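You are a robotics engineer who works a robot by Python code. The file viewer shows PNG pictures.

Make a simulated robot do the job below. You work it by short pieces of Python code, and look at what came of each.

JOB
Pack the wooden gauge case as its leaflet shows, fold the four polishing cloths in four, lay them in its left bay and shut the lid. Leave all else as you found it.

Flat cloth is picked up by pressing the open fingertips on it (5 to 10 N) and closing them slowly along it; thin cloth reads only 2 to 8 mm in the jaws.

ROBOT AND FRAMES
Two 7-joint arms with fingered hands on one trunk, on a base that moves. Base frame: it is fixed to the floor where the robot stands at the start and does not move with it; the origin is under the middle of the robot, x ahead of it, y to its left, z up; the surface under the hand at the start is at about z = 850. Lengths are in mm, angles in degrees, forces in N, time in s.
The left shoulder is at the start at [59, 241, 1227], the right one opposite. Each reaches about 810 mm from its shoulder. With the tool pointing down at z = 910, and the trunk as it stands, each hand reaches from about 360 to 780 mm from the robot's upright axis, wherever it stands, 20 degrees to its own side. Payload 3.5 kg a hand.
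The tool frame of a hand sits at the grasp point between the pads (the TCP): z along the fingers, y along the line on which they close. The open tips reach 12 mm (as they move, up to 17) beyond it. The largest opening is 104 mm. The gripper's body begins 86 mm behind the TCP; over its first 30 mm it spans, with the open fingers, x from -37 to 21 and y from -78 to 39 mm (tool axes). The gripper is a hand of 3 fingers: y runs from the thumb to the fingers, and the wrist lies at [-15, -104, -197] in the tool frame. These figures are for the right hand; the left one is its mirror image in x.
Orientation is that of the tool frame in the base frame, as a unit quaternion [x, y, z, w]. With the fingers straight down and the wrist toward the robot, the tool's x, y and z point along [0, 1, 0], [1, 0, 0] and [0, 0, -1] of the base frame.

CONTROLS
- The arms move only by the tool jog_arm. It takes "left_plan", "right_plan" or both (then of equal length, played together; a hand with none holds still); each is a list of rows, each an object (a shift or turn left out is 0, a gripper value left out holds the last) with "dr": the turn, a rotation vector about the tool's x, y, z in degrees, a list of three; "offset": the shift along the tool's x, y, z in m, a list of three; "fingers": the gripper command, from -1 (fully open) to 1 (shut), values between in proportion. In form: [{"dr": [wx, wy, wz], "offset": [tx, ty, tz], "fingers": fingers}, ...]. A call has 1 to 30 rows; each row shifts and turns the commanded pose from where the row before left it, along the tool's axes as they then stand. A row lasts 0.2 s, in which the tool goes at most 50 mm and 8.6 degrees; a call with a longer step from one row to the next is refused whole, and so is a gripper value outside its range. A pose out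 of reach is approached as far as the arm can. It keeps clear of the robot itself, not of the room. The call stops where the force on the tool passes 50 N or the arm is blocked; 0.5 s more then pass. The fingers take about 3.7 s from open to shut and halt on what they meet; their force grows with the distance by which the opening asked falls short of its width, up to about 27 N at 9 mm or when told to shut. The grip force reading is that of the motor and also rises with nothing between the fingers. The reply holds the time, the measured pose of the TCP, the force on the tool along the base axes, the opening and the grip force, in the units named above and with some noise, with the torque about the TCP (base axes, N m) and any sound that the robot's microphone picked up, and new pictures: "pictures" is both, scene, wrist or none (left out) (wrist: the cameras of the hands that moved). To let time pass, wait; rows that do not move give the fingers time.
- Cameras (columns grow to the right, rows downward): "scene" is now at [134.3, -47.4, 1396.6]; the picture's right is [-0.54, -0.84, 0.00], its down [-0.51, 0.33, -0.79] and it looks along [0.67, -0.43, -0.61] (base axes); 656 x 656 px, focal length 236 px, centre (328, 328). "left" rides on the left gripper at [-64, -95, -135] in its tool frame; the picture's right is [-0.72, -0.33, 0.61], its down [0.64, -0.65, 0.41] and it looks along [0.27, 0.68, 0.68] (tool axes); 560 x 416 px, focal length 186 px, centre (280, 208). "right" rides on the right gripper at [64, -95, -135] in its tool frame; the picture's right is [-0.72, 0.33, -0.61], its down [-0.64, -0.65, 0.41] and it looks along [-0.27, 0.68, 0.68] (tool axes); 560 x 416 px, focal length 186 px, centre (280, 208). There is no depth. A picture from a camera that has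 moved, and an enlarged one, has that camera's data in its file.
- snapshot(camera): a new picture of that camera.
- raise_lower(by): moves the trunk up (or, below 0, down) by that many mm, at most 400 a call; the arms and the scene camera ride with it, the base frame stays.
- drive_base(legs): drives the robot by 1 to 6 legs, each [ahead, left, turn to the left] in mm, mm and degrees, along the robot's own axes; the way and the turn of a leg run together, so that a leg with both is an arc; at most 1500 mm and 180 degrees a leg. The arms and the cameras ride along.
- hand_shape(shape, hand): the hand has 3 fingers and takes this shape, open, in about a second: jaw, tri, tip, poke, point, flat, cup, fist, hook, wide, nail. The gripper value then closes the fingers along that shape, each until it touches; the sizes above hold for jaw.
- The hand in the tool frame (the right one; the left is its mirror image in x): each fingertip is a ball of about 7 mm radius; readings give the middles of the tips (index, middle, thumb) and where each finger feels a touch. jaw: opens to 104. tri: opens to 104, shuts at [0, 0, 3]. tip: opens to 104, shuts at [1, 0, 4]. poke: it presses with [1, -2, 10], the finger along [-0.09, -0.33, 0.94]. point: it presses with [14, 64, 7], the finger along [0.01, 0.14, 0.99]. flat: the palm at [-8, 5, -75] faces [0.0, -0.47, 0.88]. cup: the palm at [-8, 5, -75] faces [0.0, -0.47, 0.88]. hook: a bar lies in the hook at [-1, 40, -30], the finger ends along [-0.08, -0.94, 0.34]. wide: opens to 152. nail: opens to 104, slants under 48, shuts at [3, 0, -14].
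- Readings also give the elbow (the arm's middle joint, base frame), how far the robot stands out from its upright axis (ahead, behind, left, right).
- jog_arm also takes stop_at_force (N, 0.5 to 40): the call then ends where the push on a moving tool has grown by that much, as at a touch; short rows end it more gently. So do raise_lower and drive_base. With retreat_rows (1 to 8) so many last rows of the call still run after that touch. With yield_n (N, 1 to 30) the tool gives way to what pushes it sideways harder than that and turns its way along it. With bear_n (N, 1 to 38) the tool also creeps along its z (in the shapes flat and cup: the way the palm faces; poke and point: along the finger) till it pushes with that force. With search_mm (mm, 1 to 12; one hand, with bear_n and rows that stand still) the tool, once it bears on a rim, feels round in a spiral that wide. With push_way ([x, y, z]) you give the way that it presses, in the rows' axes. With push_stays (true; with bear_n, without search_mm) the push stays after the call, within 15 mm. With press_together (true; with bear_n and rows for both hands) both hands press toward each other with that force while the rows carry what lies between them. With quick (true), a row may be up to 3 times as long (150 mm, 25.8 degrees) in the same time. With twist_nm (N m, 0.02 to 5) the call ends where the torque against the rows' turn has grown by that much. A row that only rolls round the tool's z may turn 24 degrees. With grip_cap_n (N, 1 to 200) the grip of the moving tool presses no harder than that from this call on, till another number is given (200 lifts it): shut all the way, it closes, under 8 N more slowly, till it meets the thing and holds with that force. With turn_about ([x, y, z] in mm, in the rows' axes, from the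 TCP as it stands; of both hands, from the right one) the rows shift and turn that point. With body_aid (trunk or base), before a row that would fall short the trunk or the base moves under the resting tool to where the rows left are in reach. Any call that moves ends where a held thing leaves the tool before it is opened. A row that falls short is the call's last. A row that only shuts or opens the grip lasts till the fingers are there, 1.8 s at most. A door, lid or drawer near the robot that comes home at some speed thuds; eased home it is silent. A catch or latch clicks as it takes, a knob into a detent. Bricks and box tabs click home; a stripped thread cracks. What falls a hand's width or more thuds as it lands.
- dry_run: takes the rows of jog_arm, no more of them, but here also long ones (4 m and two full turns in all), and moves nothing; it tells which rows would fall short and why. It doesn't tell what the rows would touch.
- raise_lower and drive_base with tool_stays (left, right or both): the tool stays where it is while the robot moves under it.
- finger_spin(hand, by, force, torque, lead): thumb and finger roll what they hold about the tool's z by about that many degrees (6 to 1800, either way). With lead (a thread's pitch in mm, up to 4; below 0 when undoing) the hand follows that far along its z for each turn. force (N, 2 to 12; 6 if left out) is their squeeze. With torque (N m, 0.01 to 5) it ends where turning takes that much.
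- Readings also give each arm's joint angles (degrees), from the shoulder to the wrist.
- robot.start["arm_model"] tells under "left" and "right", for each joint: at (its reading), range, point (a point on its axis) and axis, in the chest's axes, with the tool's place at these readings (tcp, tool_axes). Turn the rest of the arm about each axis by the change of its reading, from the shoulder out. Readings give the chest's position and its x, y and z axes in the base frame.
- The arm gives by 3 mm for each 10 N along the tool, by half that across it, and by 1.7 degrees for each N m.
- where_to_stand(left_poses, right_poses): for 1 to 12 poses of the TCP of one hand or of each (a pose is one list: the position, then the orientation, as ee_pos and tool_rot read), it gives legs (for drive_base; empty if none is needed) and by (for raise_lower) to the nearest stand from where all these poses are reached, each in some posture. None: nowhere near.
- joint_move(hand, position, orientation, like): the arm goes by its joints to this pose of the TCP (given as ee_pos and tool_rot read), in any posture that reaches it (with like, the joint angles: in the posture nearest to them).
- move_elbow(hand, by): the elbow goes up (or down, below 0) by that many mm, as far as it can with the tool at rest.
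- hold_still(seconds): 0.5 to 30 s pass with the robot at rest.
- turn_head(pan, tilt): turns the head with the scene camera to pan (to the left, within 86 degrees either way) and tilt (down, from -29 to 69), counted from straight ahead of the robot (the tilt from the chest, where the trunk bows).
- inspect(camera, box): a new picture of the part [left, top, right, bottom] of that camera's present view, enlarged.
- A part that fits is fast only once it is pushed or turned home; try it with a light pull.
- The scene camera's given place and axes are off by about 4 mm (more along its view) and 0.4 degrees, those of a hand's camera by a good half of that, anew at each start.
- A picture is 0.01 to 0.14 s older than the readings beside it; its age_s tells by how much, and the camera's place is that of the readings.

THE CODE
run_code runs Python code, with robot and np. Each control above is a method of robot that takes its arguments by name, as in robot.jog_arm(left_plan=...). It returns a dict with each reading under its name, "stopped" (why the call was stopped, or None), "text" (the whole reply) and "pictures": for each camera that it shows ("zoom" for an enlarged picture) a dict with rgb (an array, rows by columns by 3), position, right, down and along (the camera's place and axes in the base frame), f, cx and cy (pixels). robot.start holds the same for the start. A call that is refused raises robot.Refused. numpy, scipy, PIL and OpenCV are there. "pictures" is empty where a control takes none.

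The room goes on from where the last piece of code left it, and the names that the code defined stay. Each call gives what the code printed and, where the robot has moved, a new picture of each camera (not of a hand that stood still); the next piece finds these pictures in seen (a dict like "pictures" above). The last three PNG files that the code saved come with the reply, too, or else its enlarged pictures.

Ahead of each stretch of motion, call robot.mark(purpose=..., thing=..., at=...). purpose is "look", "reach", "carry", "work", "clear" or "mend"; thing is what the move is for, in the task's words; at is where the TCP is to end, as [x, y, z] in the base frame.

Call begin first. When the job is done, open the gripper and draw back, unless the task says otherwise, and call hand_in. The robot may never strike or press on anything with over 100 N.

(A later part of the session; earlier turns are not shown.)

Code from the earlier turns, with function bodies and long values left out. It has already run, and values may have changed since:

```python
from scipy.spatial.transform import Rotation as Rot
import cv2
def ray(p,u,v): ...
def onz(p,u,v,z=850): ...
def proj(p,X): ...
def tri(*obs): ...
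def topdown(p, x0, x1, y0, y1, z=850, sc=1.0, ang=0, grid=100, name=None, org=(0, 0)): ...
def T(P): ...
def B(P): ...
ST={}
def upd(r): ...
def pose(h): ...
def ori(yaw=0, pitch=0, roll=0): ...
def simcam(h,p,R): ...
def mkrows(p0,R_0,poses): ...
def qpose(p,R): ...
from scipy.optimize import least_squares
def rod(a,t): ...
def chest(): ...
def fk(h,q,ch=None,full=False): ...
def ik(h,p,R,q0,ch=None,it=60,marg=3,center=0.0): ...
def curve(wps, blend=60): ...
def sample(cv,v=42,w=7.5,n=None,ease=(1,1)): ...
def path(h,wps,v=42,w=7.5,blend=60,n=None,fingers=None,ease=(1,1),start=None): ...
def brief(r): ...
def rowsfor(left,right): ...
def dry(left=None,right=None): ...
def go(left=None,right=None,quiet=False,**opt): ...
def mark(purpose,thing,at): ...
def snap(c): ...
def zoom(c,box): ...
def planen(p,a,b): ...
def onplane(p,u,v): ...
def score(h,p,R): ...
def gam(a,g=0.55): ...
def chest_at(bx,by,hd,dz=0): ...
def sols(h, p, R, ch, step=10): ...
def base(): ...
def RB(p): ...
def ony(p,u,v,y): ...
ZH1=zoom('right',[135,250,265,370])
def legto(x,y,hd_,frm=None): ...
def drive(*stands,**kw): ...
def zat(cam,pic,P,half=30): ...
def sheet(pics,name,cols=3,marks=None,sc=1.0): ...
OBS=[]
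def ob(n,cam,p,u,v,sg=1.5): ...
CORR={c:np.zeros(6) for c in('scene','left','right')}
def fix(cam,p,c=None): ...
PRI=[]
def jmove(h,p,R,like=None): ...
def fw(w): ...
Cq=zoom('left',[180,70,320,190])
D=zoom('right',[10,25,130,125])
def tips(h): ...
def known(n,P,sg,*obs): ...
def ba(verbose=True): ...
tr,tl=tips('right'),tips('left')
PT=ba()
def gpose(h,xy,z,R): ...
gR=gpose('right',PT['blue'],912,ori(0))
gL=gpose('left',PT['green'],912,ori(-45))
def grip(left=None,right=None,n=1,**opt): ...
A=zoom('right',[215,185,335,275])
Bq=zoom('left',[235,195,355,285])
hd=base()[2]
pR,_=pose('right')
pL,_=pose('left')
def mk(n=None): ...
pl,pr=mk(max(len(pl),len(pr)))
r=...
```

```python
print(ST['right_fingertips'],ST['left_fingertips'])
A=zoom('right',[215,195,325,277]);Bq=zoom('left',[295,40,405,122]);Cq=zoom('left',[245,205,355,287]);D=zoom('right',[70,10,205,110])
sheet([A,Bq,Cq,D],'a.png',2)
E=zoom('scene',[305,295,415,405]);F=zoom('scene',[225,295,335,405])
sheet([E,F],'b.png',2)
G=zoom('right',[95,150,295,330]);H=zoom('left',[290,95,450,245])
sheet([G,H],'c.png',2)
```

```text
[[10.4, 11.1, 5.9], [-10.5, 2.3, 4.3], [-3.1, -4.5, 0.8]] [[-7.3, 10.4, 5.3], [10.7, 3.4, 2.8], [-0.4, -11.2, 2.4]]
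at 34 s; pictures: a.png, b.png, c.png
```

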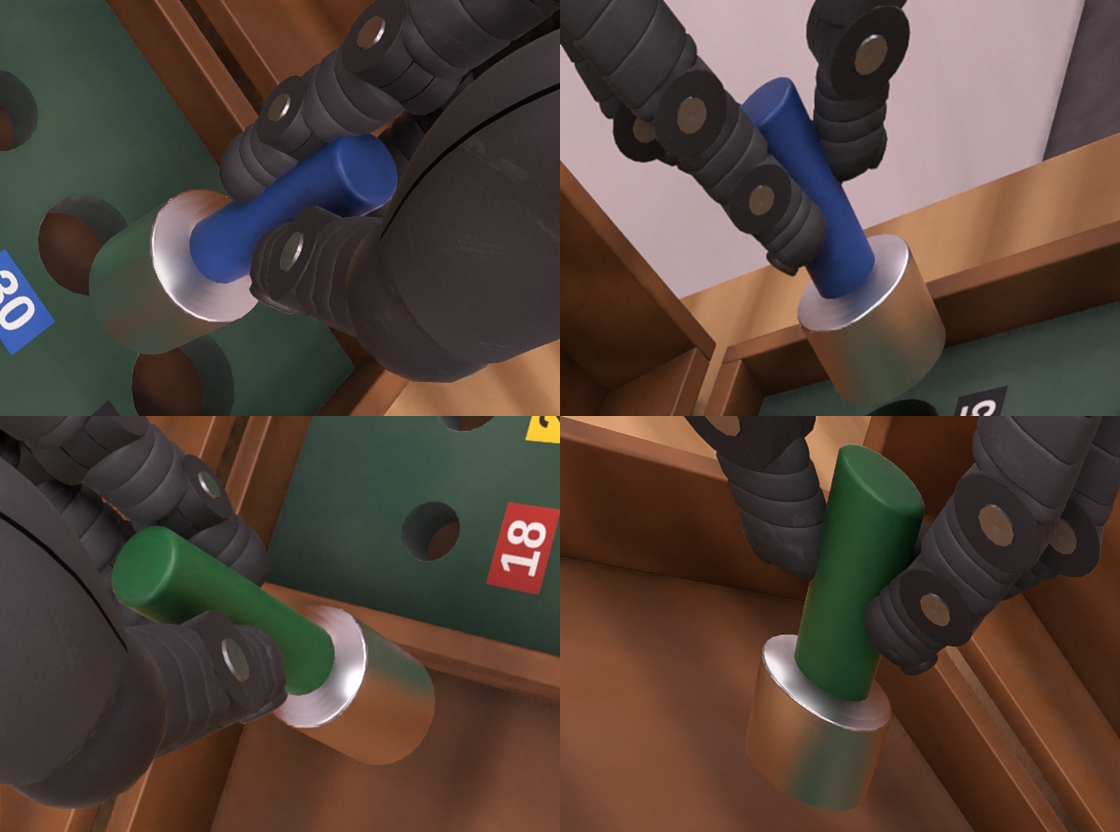

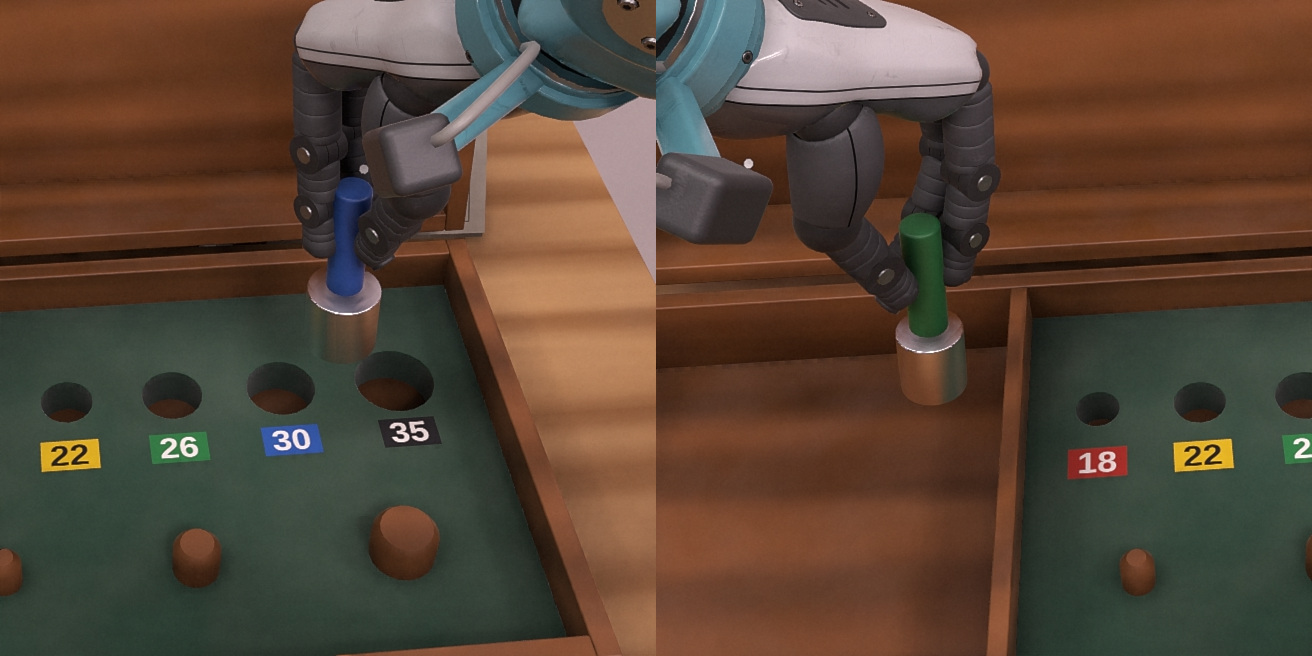

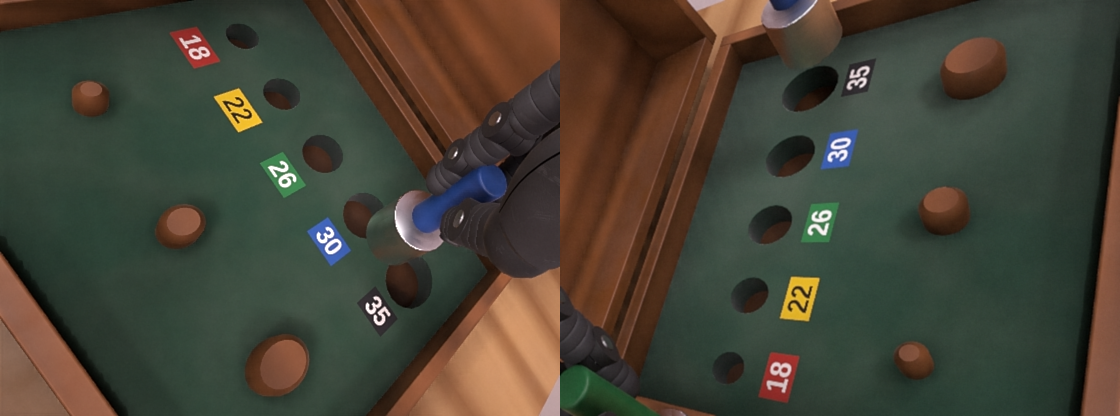

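```python
for n,l in dict(h18=[('scene',F,442,409),('right',G,242,36),('left',H,168,368),('right',ZH1,217,58),('left',Cq,430,115)],
 h22=[('scene',E,66,402),('scene',F,544,402),('right',G,281,94),('left',H,189,295),('right',ZH1,276,95)],
 h26=[('scene',E,172,396),('right',G,323,154),('left',H,210,224),('right',ZH1,334,131)],
 h30=[('scene',E,281,388),('left',H,230,156),('right',A,84,245,4)],
 h35=[('scene',E,395,381),('left',H,250,88),('right',G,408,280,3)],
 pS=[('scene',F,481,558),('right',G,91,92),('left',H,350,354),('right',ZH1,141,212)],
 pM=[('scene',E,198,545),('right',G,182,220),('left',H,384,202),('right',ZH1,260,273)],
 pB=[('scene',E,407,529),('right',G,280,362),('left',H,412,56),('right',ZH1,375,333)],
 xb1=[('right',A,365,171),('left',Bq,208,97),('scene',E,354,190)],xb2=[('right',A,203,255,3),('left',Bq,294,284),('scene',E,344,289)],
 xg1=[('left',Cq,144,152),('right',D,321,63),('scene',F,265,226)],xg2=[('left',Cq,316,251,3),('right',D,266,266),('scene',F,273,331)]).items():
    for x in l: ob(n,*x)
PT=ba(('h','p','x'))
def circ(c,ax,r,n=40):
    ax=np.array(ax,float);ax/=np.linalg.norm(ax);u=np.cross(ax,[1,0.1,0]);u/=np.linalg.norm(u);v=np.cross(ax,u);a=np.linspace(0,2*np.pi,n)
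    return np.array(c)+r*(np.outer(np.cos(a),u)+np.outer(np.sin(a),v))
def overlay(cam,p,curves,col=(0,255,255)):
    q=fix(cam,p);a=p['rgb'].copy()
    for c in curves: cv2.polylines(a,[np.round((proj(q,B(c))-0.5)*8).astype(np.int32)],False,col,1,cv2.LINE_AA,3)
    q['rgb']=a;return q
def plugcurves(top,ax,d): return [circ(top,ax,7.8),circ(top-ax*50,ax,d/2),circ(top-ax*82,ax,d/2),circ(top-ax*50,ax,7.8)]
cv=[]
for k,d,h in(('xb',30,'right'),('xg',26,'left')):
    a=PT[k+'1']-PT[k+'2'];print(k,np.linalg.norm(a),np.degrees(a/np.linalg.norm(a))[:2]);a/=np.linalg.norm(a);cv+=plugcurves(PT[k+'1'],a,d)
    p,R=pose(h);print(' top in tool',(PT[k+'1']-p)@R,'axis',a@R*100)
for d in(18,22,26,30,35):cv.append(circ(PT['h%d'%d],[0,0,1],d/2+0.5))
sheet([overlay('right',A,cv),overlay('left',Bq,cv),overlay('left',Cq,cv),overlay('right',D,cv)],'a.png',2)
sheet([overlay('scene',E,cv),overlay('scene',F,cv)],'b.png',2)
```

```text
scene [0.88, 2.49, 9.16, 0.14, 0.29, -0.09]
left [-0.17, 0.89, 0.65, 0.1, -0.07, 0.04]
right [1.55, 2.15, -2.6, -0.35, 0.14, -0.15]
h18 [ 578.5 -227.7  876.9] [0.2, 0.3, 0.3, 0.7, 0.5]
h22 [ 578.2 -274.6  877.4] [0.4, 0.1, 0.4, 0.6, 0.4]
h26 [ 578.8 -323.9  876.9] [0.5, 0.4, 0.5, 0.3]
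h30 [ 579.2 -374.8  876.9] [0.0, 0.3, 0.4]
h35 [ 579.3 -428.9  877. ] [0.1, 0.3, 0.3]
pB [ 486.5 -410.4  893.5] [0.9, 0.9, 0.5, 1.5]
pM [ 486.1 -324.   892.7] [0.5, 0.8, 1.1, 0.9]
pS [ 485.9 -245.6  892. ] [0.6, 0.6, 0.1, 0.4]
xb1 [ 546.5 -386.6 1028.5] [0.3, 0.3, 0.3]
xb2 [ 546.1 -387.7  974.9] [0.6, 0.1, 0.6]
xg1 [ 542.3 -174.8 1029.4] [0.3, 0.1, 0.4]
xg2 [ 538.5 -170.4  977.2] [0.3, 0.1, 0.2]
xb 53.60165972909881 [0.5 1.1]
 top in tool [  1.3   7.3 -19.7] axis [   0.9    1.  -100. ]
xg 52.53757461917053 [ 4.2 -4.7]
 top in tool [ -0.3   4.6 -19. ] axis [ -0.9  10.5 -99.4]
at 34 s; pictures: a.png, b.png
```

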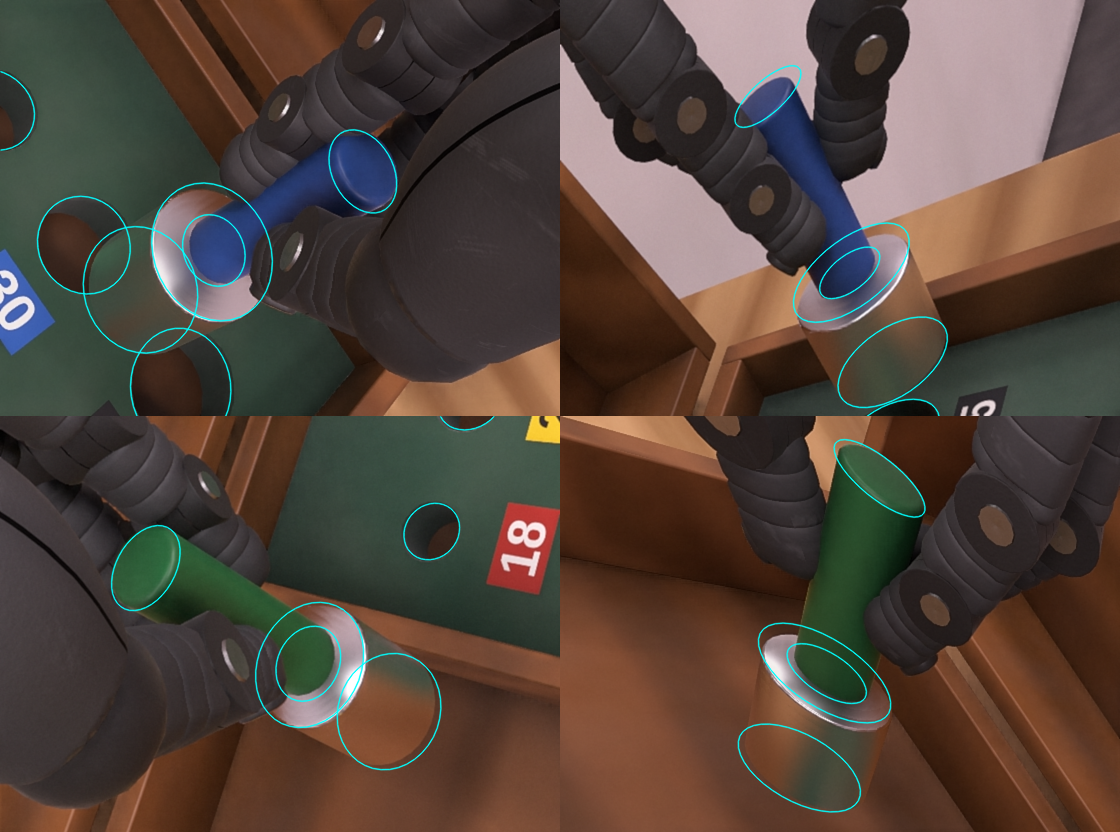

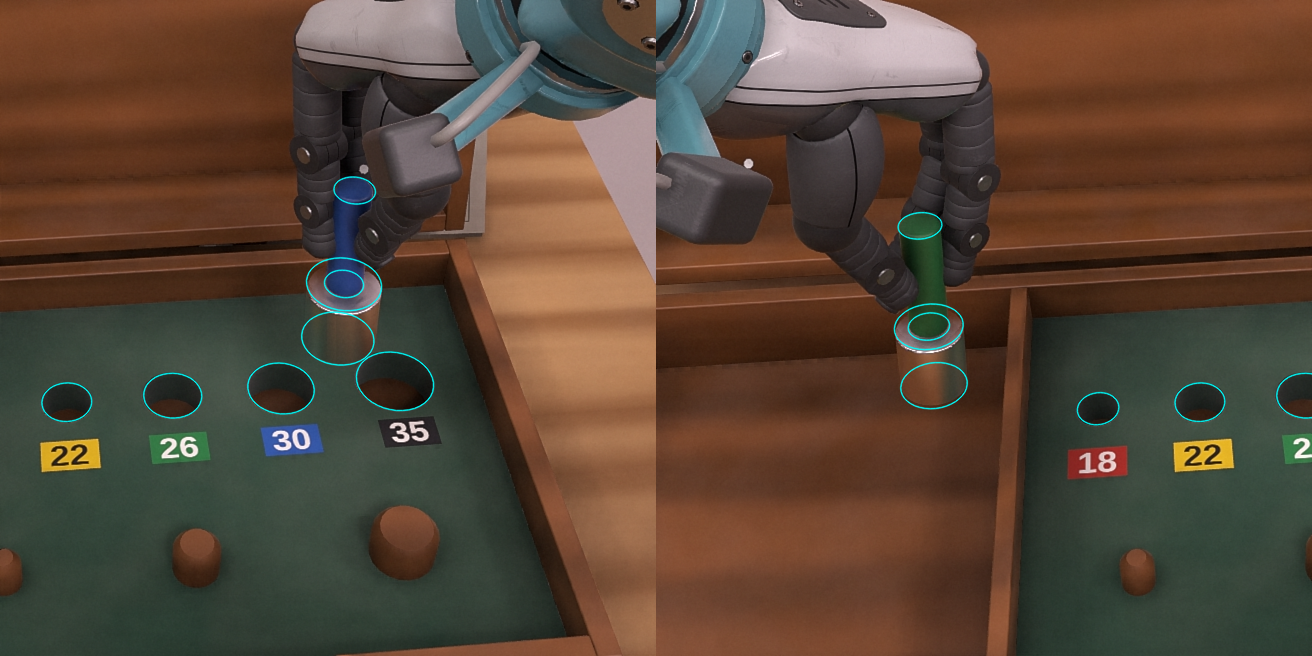

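```python
from scipy.ndimage import gaussian_filter, map_coordinates
from scipy.optimize import minimize
def contour(q,top,ax,d,L1=52.5,L2=80.5,rh=7.0):
    o=T(q['position']);segs=[]
    def sil(c0,c1,r):
        v=o-c0;v=v-ax*(v@ax);D_=np.linalg.norm(v);v/=D_;w=np.cross(ax,v);c=r/D_;s_=np.sqrt(1-c*c)
        t=np.linspace(0.05,0.95,14)[:,None]
        return [c0+(c1-c0)*t+r*(c*v+sg*s_*w) for sg in(1,-1)],v,w
    l,v,w=sil(top,top-ax*L1,rh);segs+=l
    l,v,w=sil(top-ax*L1,top-ax*(L2-1),d/2);segs+=l
    a=np.linspace(-1.4,1.4,16)[:,None]
    segs.append(top-ax*0.4+(rh-0.2)*(-np.cos(a)*v+np.sin(a)*w))
    segs.append(top-ax*L1+rh*(np.cos(a)*v+np.sin(a)*w))
    a2=np.linspace(-2.4,2.4,24)[:,None]
    segs.append(top-ax*(L1+0.3)+(d/2-0.2)*(np.cos(a2)*v+np.sin(a2)*w))
    segs.append(top-ax*L2+(d/2-0.3)*(np.cos(a)*v+np.sin(a)*w))
    return segs
def fitplug(views,top,ax,d,sigs=(4,2,1.2),fixz=None):
    qs=[fix(c,p) for c,p in views];x=np.r_[top,ax[:2]/ax[2]*50]
    for sg in sigs:
        Gs=[]
        for q in qs:
            im=np.sqrt(q['rgb'].astype(np.float32)/255)
            Gs.append((np.stack([gaussian_filter(im[...,k],sg,order=(0,1)) for k in range(3)]),np.stack([gaussian_filter(im[...,k],sg,order=(1,0)) for k in range(3)])))
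        def f(x):
            a=np.r_[x[3:]/50,1];a/=np.linalg.norm(a);tot=0
            for q,(gx,gy) in zip(qs,Gs):
                U=[];Nn=[]
                for sgm in contour(q,x[:3],a,d):
                    uv=proj(q,B(sgm));t=np.gradient(uv,axis=0);t/=np.linalg.norm(t,axis=1)[:,None]+1e-9;U.append(uv);Nn.append(np.c_[-t[:,1],t[:,0]])
                U=np.vstack(U)-0.5;Nn=np.vstack(Nn);co=[U[:,1],U[:,0]]
                g=np.sqrt(sum((map_coordinates(gx[k],co,order=1)*Nn[:,0]+map_coordinates(gy[k],co,order=1)*Nn[:,1])**2 for k in range(3)))
                tot+=np.sqrt(g*sg+1e-4).sum()
            return -tot+(0 if fixz is None else 0.3*(x[2]-fixz)**2)
        x=minimize(f,x,method='Nelder-Mead',options=dict(initial_simplex=np.vstack([x,x+np.eye(5)*sg*0.35]),xatol=0.02,fatol=0.01,maxfev=700)).x
    a=np.r_[x[3:]/50,1];a/=np.linalg.norm(a);return x[:3],a
def showfit(views,top,ax,d,extra=[]): return [overlay(c,p,contour(fix(c,p),top,ax,d)+extra) for c,p in views]
HELD={}
def sethold(h,top,ax):
    p,R=pose(h);HELD[h]=((top-ax*82.5-p)@R,ax@R);print(h,'top',top,'tilt deg',np.degrees(ax[:2]),'bottom in tool',HELD[h][0],'axis in tool',HELD[h][1]*100)
vb=[('right',A),('left',Bq),('scene',E)];vg=[('left',Cq),('right',D),('scene',F)]
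a=PT['xb1']-PT['xb2'];tb,ab=fitplug(vb,PT['xb1'],a/np.linalg.norm(a),30);sethold('right',tb,ab)
a=PT['xg1']-PT['xg2'];tg,ag=fitplug(vg,PT['xg1'],a/np.linalg.norm(a),26);sethold('left',tg,ag)
sheet(showfit(vb,tb,ab,30)+showfit(vg,tg,ag,26),'a.png',3)
```

```text
right top [ 548.7 -387.5 1027.4] tilt deg [1.7 1.1] bottom in tool [-0.3  6.6 63.8] axis in tool [   0.    3. -100.]
left top [ 543.6 -174.9 1029.7] tilt deg [ 5.  -4.6] bottom in tool [ 0.3 -3.7 62.8] axis in tool [  0.2  11.4 -99.4]
at 34 s; pictures: a.png
```

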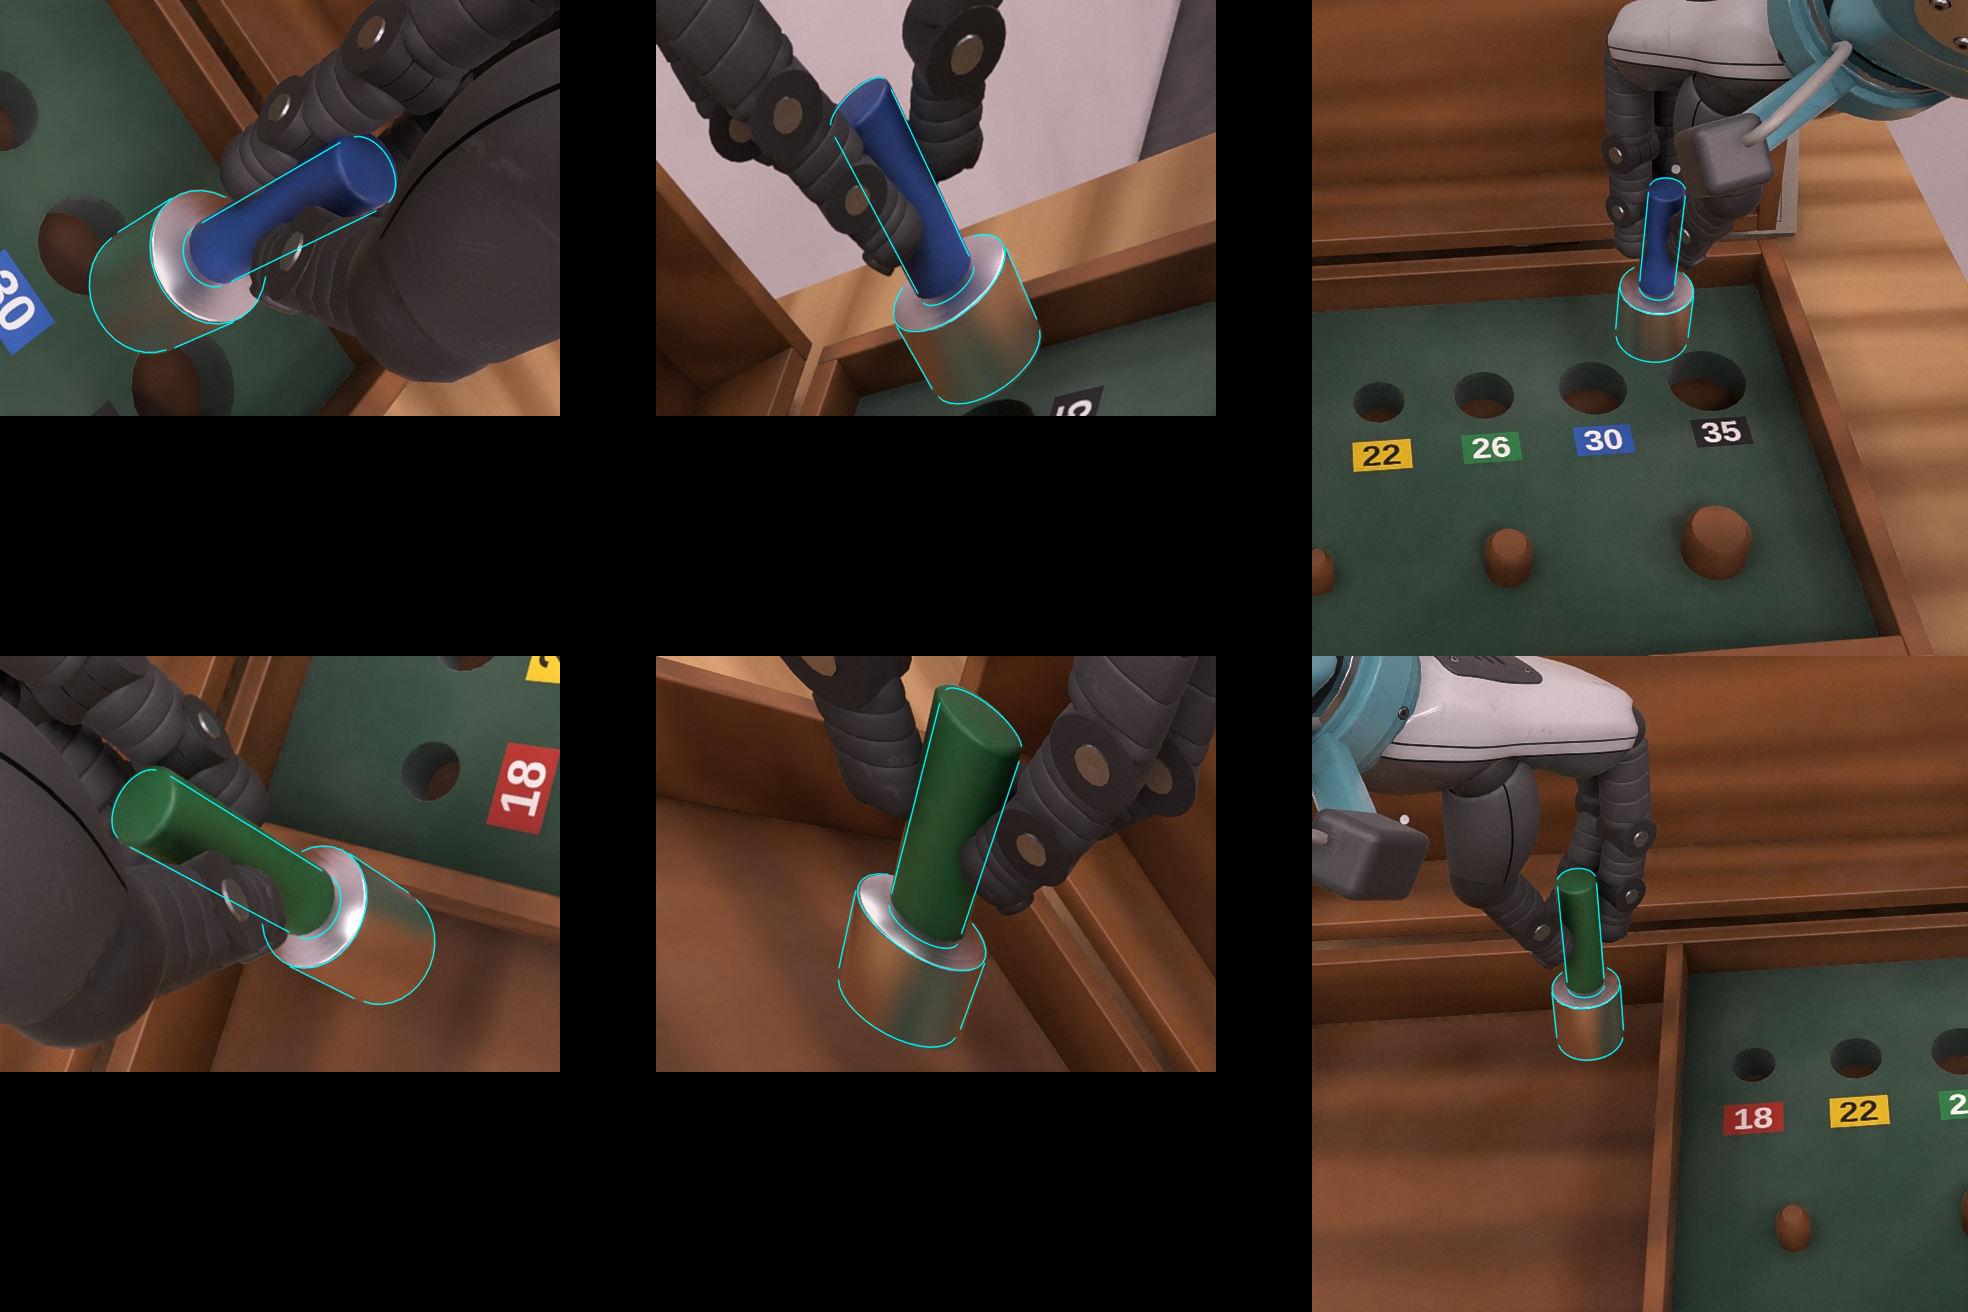

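```python
def placepose(h,bottom,yaw=None):
    b,a=HELD[h];p,R=pose(h)
    if yaw is not None:R=ori(*yaw) if hasattr(yaw,'__len__') else ori(yaw)
    aw=R@a;c=np.cross(aw,[0,0,1]);n=np.linalg.norm(c)
    if n>1e-9:R=Rot.from_rotvec(c/n*np.arcsin(min(n,1))).as_matrix()@R
    return np.array(bottom,float)-R@b,R
HOLE={d:PT['h%d'%d].copy() for d in(18,22,26,30,35)}
p1,R1=placepose('right',HOLE[30]+[0,0,6]);p2,R2=placepose('left',[560,-180,935])
pr=path('right',[(p1+[0,0,35],R1),(p1,R1)],v=30,blend=25);pl=path('left',[(p2,R2)],n=len(pr))
mark('carry','blue plug gauge',p1-[0,0,24]);r=go(left=pl,right=pr,grip_cap_n=12)
print(ST['right_fingertips'],ST['left_fingertips'])
def measure(h,d,cams=('scene','left','right'),hole=None,name='a.png',half=None):
    p,R=pose(h);b,a=HELD[h];ax=R@a;top=p+R@b+ax*82.5;views=[]
    for c in cams:
        pic=snap(c);views.append((c,zat(c,fix(c,pic),top-ax*48,54 if c=='scene' else 42)))
    top,ax=fitplug(views,top,ax,d,sigs=(7,4,2,1.2));sethold(h,top,ax);print('bottom',top-ax*82.5, '' if hole is None else top-ax*82.5-HOLE[hole])
    sheet(showfit(views,top,ax,d,[circ(HOLE[k],[0,0,1],k/2+0.5) for k in HOLE]),name,len(views));return views
v=measure('right',30,hole=30)
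```

```text
t=35.4 stopped=None
L p=[ 557.  -177.8  998.3] ori=[-39.7   6.7  -0.1] F=[-1.   0.8 -1.7] w=3.8 gf=12.2 jaw q=[85, 38, -84, 101, 62, -51, 28]
R p=[ 571.3 -376.8  946.8] ori=[20.3  1.9  0.1] F=[ 0.  -0.1  0.3] w=0.0 gf=6.6 jaw q=[76, 37, -78, 99, 46, -62, 47]
left_touch: [[-5.4, 5.1, 4.7], -, [-2.1, -9.8, 3.2]]
left joints allow a turn about the tool's z of: [100.0, -170.0]
right joints allow a turn about the tool's z of: [130.0, -100.0]
[[5.4, -0.5, 3.6], [-10.7, 2.3, 3.2], [-2.8, 1.0, -0.4]] [[-7.1, 9.4, 5.3], [11.9, 2.4, 0.8], [-3.8, -15.2, 3.5]]
right top [ 590.9 -378.8  953.7] tilt deg [ 8.9 -3. ] bottom in tool [-0.3  4.7 74.6] axis in tool [-10.2  15.9 -98.2]
bottom [ 578.  -374.4  872.3] [-1.2  0.3 -4.5]
at 35 s; pictures: scene, right, left, a.png
```

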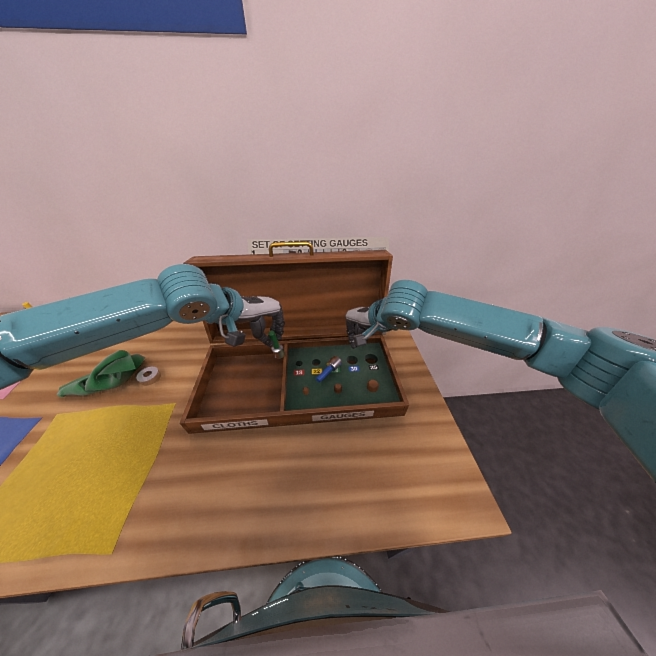

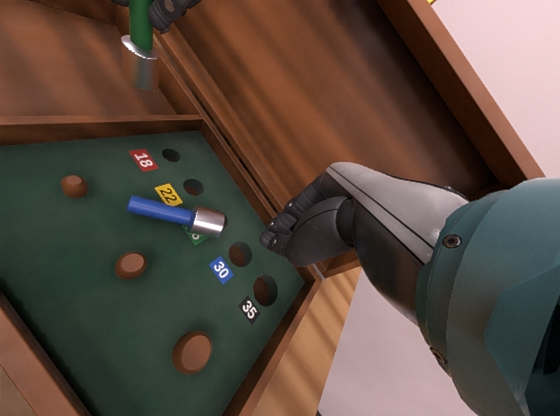

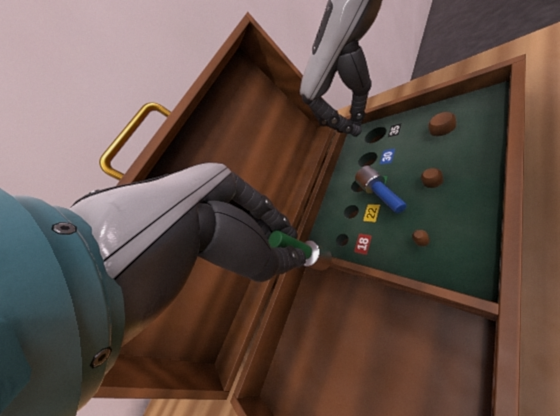

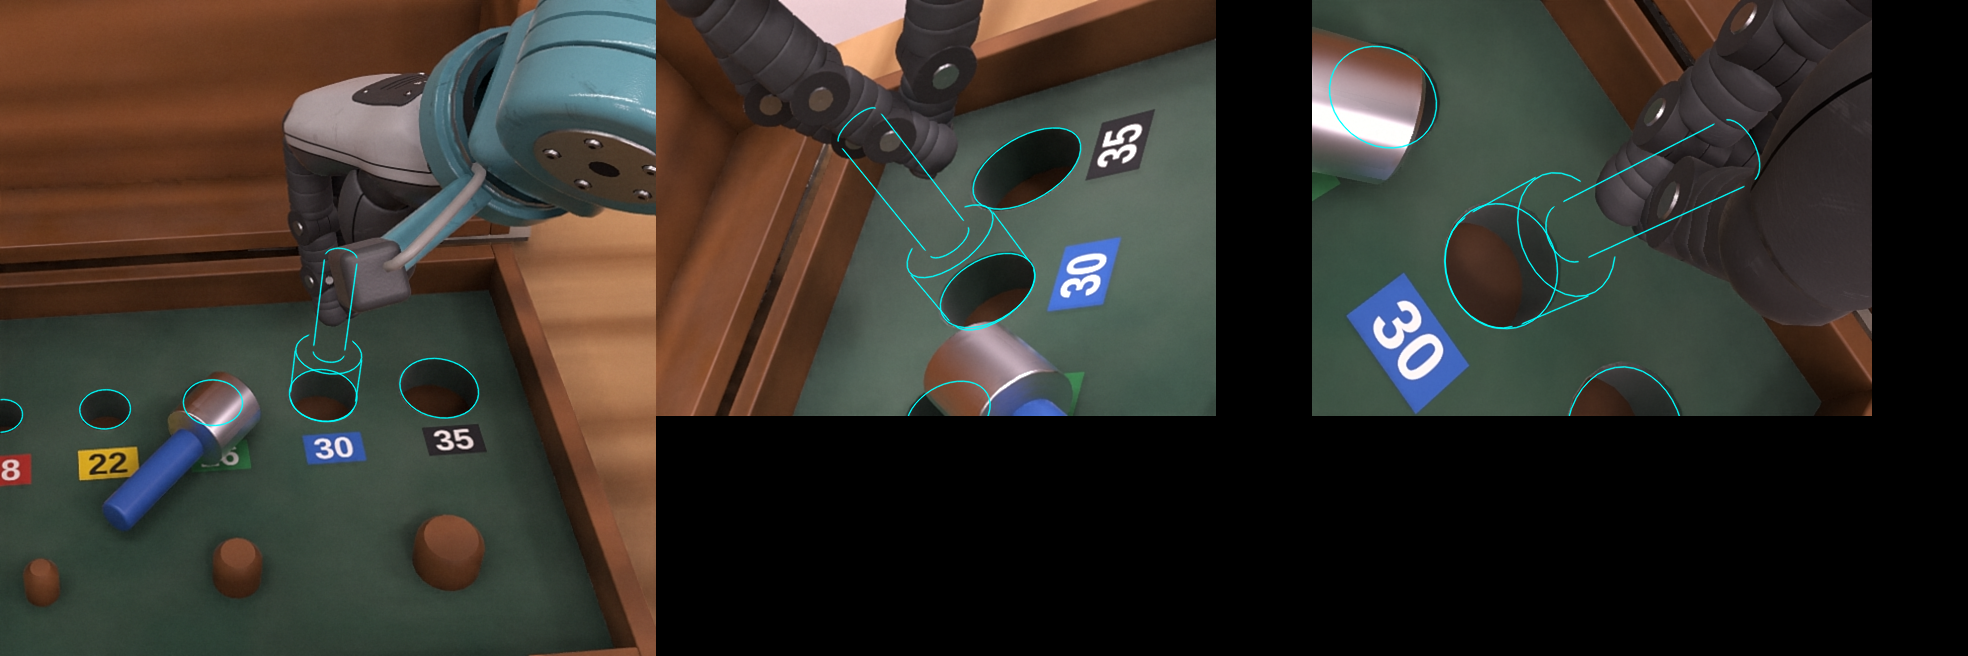

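```python
v=measure('left',26,name='a.png')
P0=np.array([545,-300,890.])
vb=[(c,zat(c,fix(c,snap(c)),P0,54 if c=='scene' else 48)) for c in('scene','left','right')]
sheet([p for c,p in vb],'b.png',3)
```

```text
left top [ 554.7 -176.5 1017.5] tilt deg [-4.4  5.2] bottom in tool [-2.2 -0.2 63.1] axis in tool [   2.   -0. -100.]
bottom [ 561.  -184.   935.6]
at 35 s; pictures: a.png, b.png
```

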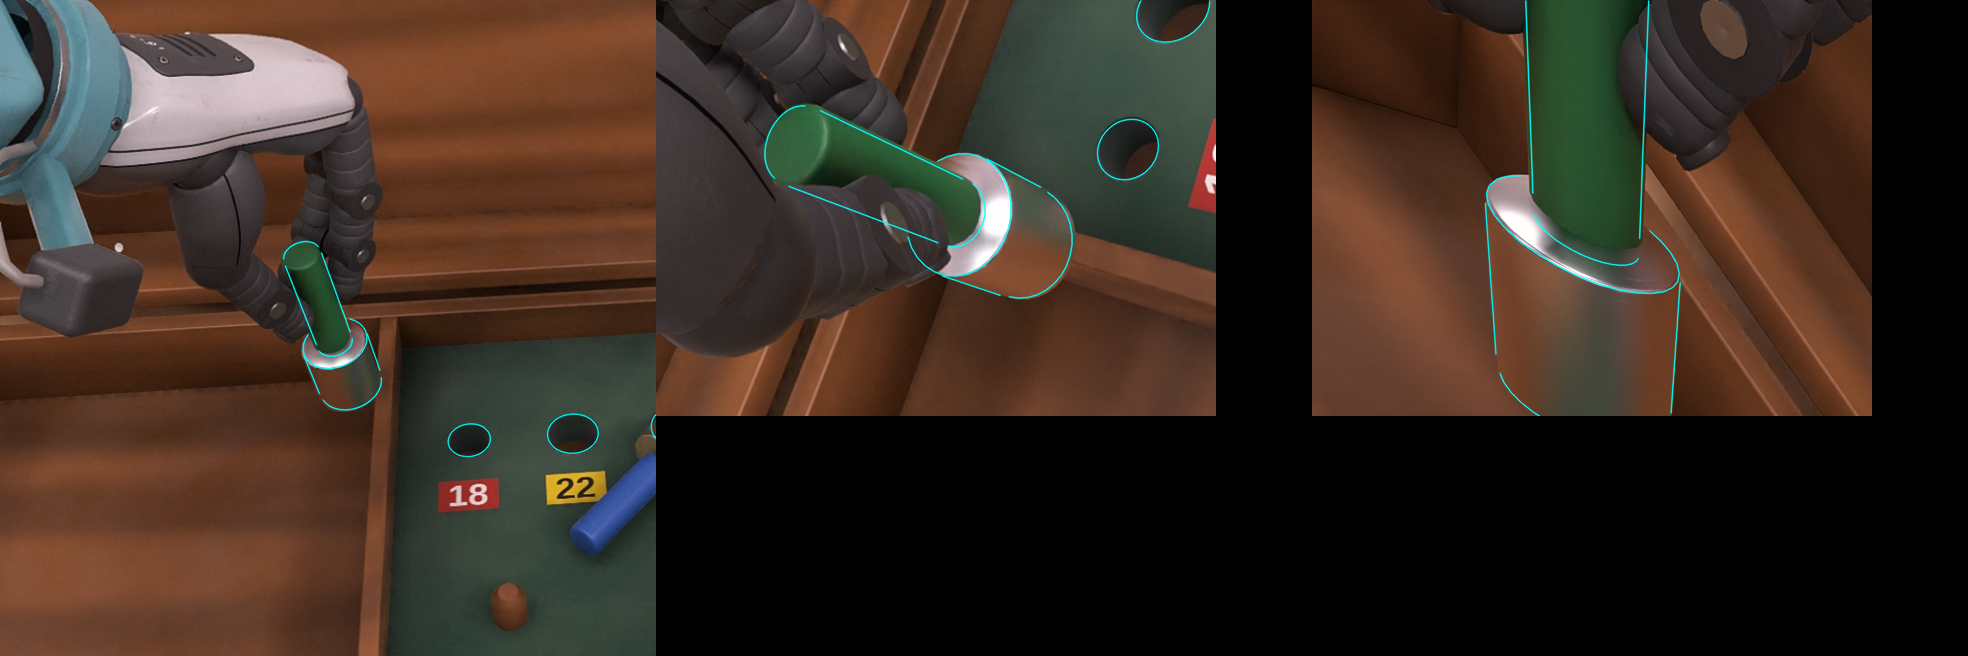

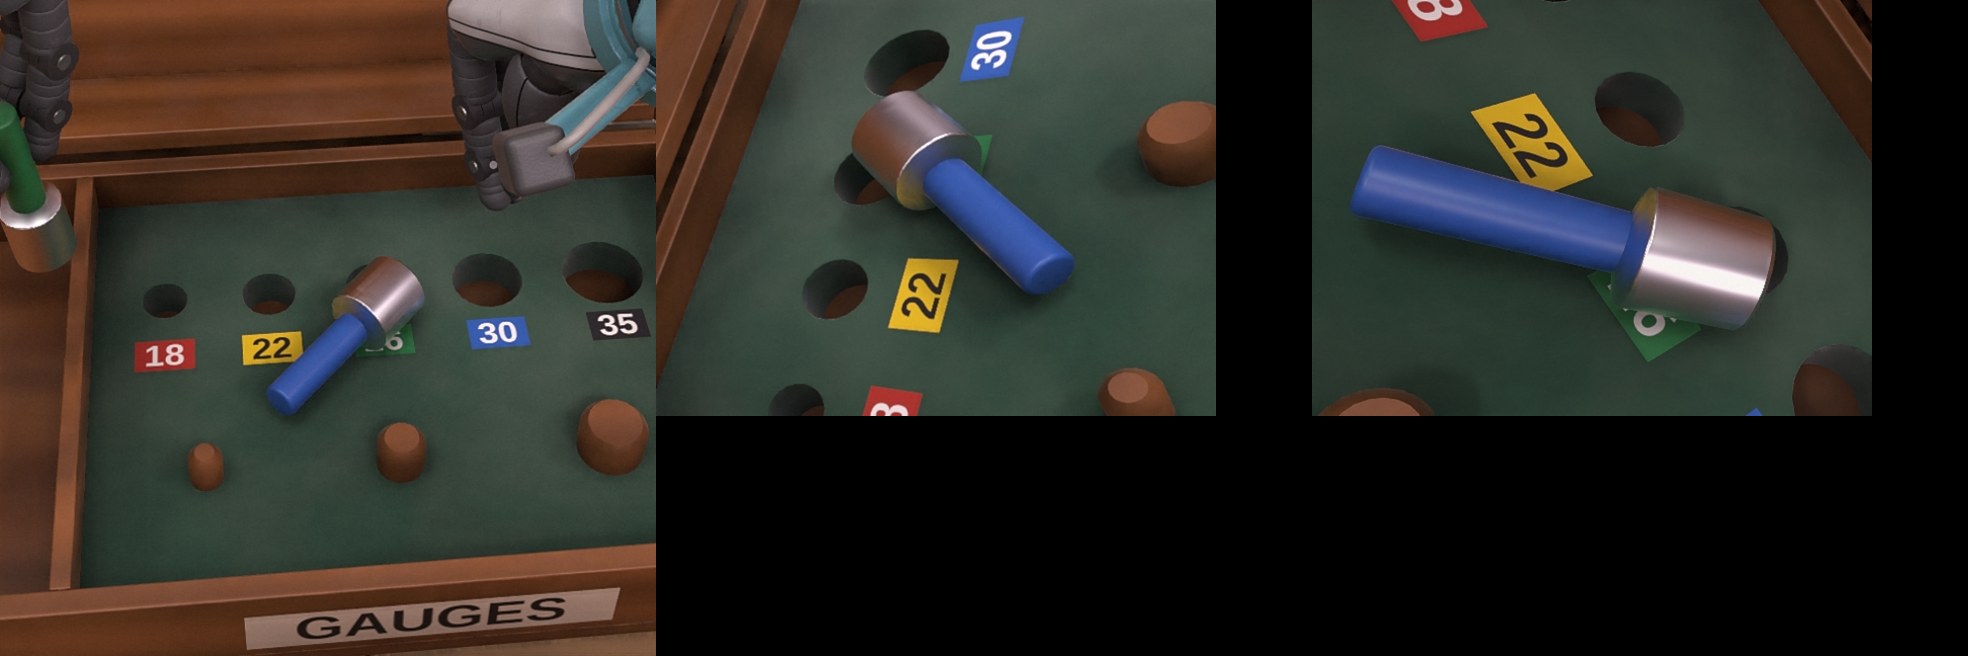

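```python
fv=[fix(c,p) for c,p in vb]
X1,e1=tri((fv[0],284,404),(fv[1],396,268),(fv[2],57,180));X2,e2=tri((fv[0],360,320),(fv[1],283,172),(fv[2],325,248));X1=T(X1);X2=T(X2);print(X1,e1,X2,e2)
aB=(X1-X2)/np.linalg.norm(X1-X2);print(aB*100,np.degrees(np.arctan2(aB[1],aB[0])))
sheet(showfit(vb,X1,aB,30),'a.png',3)
yawg=np.degrees(np.arctan2(aB[1],aB[0]))-90
Gc=X1-aB*27
ch=chest()
q=np.array(ST['right_joint angles'])
for roll in(-15,-25,-35):
    Rg=ori(yawg,0,roll);pg=Gc-Rg@[-2,0,3]
    q1,e,_=ik('right',pg,Rg,q,center=0.05);print('grasp',roll,pg,q1,e,'cam',pg+Rg@[64,-95,-135],'wrist',pg+Rg@[-15,-104,-197])
    for yw in(-30,-15,0,20):
        Rp=ori(yw,0,roll+90);pp=HOLE[30]+[0,0,45]
        q2,e,_=ik('right',pp,Rp,q1,center=0.05,it=100);pts=fk('right',q2,full=True)[2];print('   place',yw,q2,round(e,1),'elbow',pts[3],'wrist',pts[5])
```

```text
[ 508.  -277.8  893.1] [1.3, 0.5, 1.3] [ 547.5 -313.   892.2] [0.5, 0.5, 0.1]
[-74.6  66.6   1.7] 138.22929507183787
grasp -15 [ 526.1 -293.9  895. ] [ 71.   26.  -84.3  99.8  36.4 -61.4  28.5] 0.003344388321560279 cam [ 390.7 -300.3 1008.9] wrist [ 429.6 -347.2 1089.2]
   place -30 [ 14.7  21.8 -23.8  98.6  12.1 -19.5  92.4] 0.0 elbow [ 135.3 -602.8  949.8] wrist [ 391.6 -490.8  958.3]
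   place -15 [ 33.4  40.4 -49.6  89.8  59.2  -3.6  68.2] 0.0 elbow [ 196.  -679.6 1018.5] wrist [ 428.1 -535.3  958.3]
   place 0 [ 33.8  32.4 -35.5  75.7 116.5 -31.8   0.8] 0.0 elbow [ 210.4 -648.4 1004.1] wrist [ 474.8 -569.   958.4]
   place 20 [ 49.9  23.6 -37.2  44.7 124.  -63.8 -16.8] 0.0 elbow [ 279.4 -605.1 1037.7] wrist [ 547.5 -593.   958.4]
grasp -25 [ 525.8 -293.7  894.5] [ 70.9  23.4 -87.8 102.3  25.2 -68.1  31.9] 0.004523436512318464 cam [ 376.7 -287.9  989.8] wrist [ 404.6 -324.9 1079.4]
   place -30 [ 21.   28.6 -32.3 103.2   5.1 -32.7 102.9] 0.0 elbow [ 160.5 -632.   970.1] wrist [ 396.3 -482.8  991.5]
   place -15 [ 33.3  39.9 -45.4  95.1  40.  -18.4  81.2] 0.0 elbow [ 197.3 -678.8 1018.6] wrist [ 430.5 -526.4  991.5]
   place 0 [ 42.   40.2 -50.   82.3 105.4 -23.7  16.4] 0.0 elbow [ 226.  -678.5 1039.3] wrist [ 474.8 -559.6  991.5]
   place 20 [ 50.7  29.1 -43.8  56.1 119.  -55.8 -11.1] 0.0 elbow [ 273.7 -629.6 1046.5] wrist [ 544.3 -584.2  991.5]
grasp -35 [ 525.6 -293.5  894. ] [ 70.2  20.3 -91.4 103.2  14.9 -74.9  33.2] 0.006606346494260811 cam [ 365.5 -277.9  967.9] wrist [ 381.2 -304.  1064. ]
   place -30 [ 29.3  32.9 -40.7 105.9   6.5 -45.7 105. ] 0.0 elbow [ 191.  -649.2  993.3] wrist [ 403.8 -469.9 1022.5]
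   place -15 [ 37.8  40.6 -47.9  98.9  33.3 -30.9  85.3] 0.0 elbow [ 211.5 -681.  1030.2] wrist [ 434.4 -512.  1022.5]
   place 0 [ 51.2  44.3 -61.8  87.6  82.8 -22.2  41. ] 0.0 elbow [ 242.7 -693.2 1071.3] wrist [ 474.8 -544.7 1022.5]
   place 20 [ 53.4  33.6 -50.6  65.3 111.4 -49.4  -3.8] 0.0 elbow [ 273.5 -648.8 1061.3] wrist [ 539.2 -570.2 1022.5]
at 35 s; pictures: a.png
```

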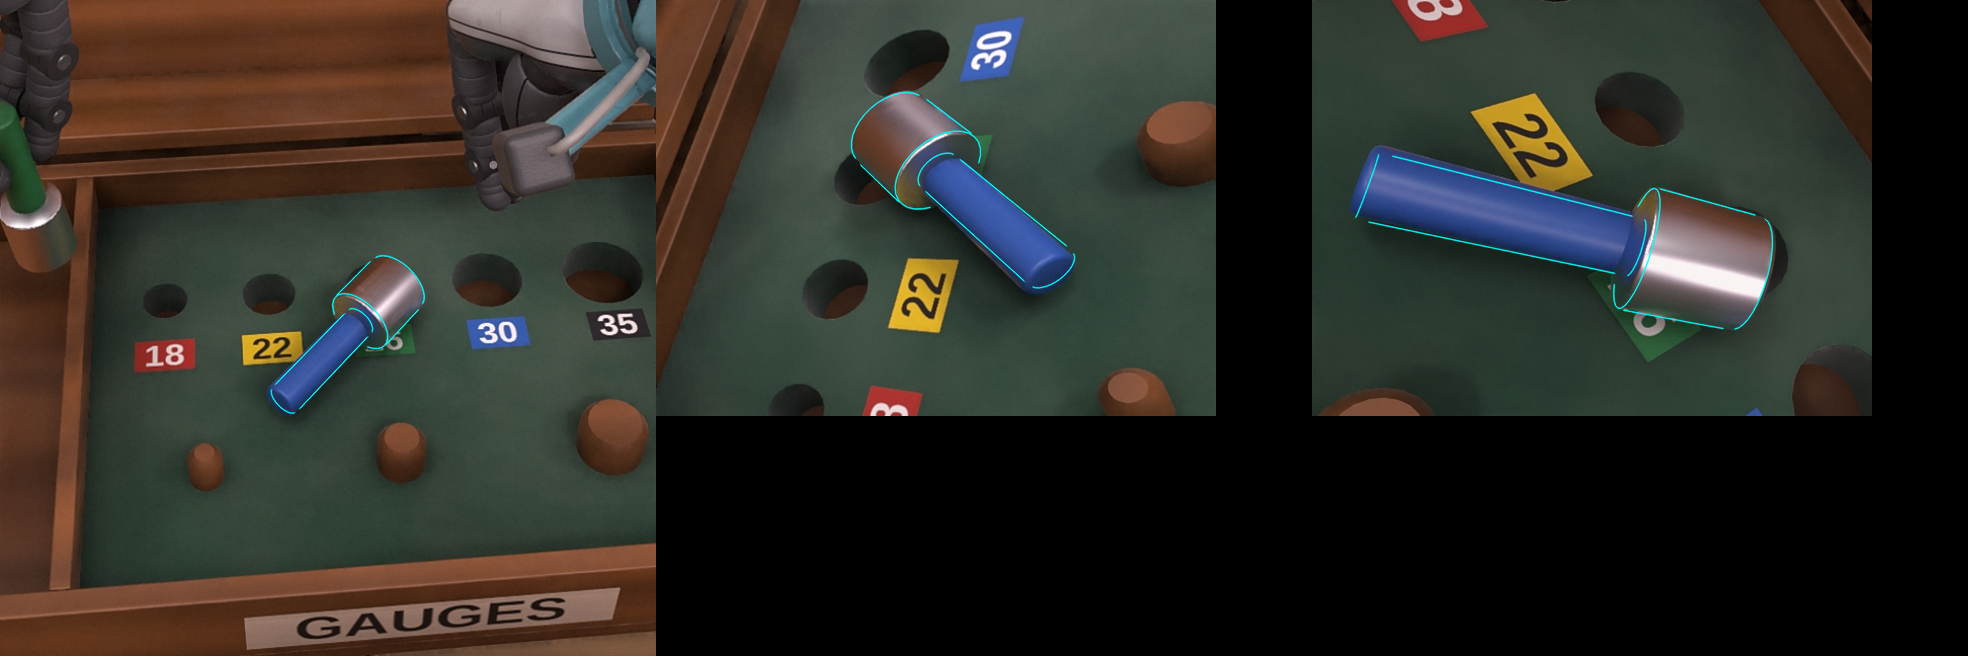

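```python
Rg=ori(yawg,0,-18);pg=Gc-Rg@[-2,0,1]
p2,R2=placepose('left',[560,-95,875])
def mk(n=None):
    return (path('left',[(p2+[0,-15,60],R2),(p2,R2)],blend=40,n=n),
            path('right',[(pg-Rg@[0,0,45],Rg),(pg-Rg@[0,0,22],Rg)],blend=20,n=n,fingers=fw(38)))
pl,pr=mk();pl,pr=mk(max(len(pl),len(pr),7))
if dry(left=pl,right=pr):
    mark('mend','blue plug gauge',pg);r=go(left=pl,right=pr)
    vb=[(c,zat(c,fix(c,snap(c)),Gc,54 if c=='scene' else 48)) for c in('scene','left','right')]
    sheet(showfit(vb,X1,aB,30),'a.png',3,[tips('right')]*3)
```

```text
7 rows: every row is in reach
t=37.3 stopped=None
L p=[560.9 -94.3 937.9] ori=[-40.   -0.3   1.3] F=[ 0.2  0.9 -1.5] w=3.8 gf=12.2 jaw q=[82, 45, -87, 95, 70, -48, 14]
R p=[ 520.9 -290.4  913.5] ori=[ 48.3   0.1 -18.1] F=[ 0.5 -0.   0.1] w=36.5 gf=0.0 jaw q=[77, 26, -90, 104, 36, -64, 34]
left_touch: [[-5.2, 5.0, 5.5], [5.5, -0.3, 0.3], [0.7, -9.0, 1.6]]
left joints allow a turn about the tool's z of: [90.0, -170.0]
right joints allow a turn about the tool's z of: [80.0, -120.0]
at 37 s; pictures: scene, right, left, a.png
```

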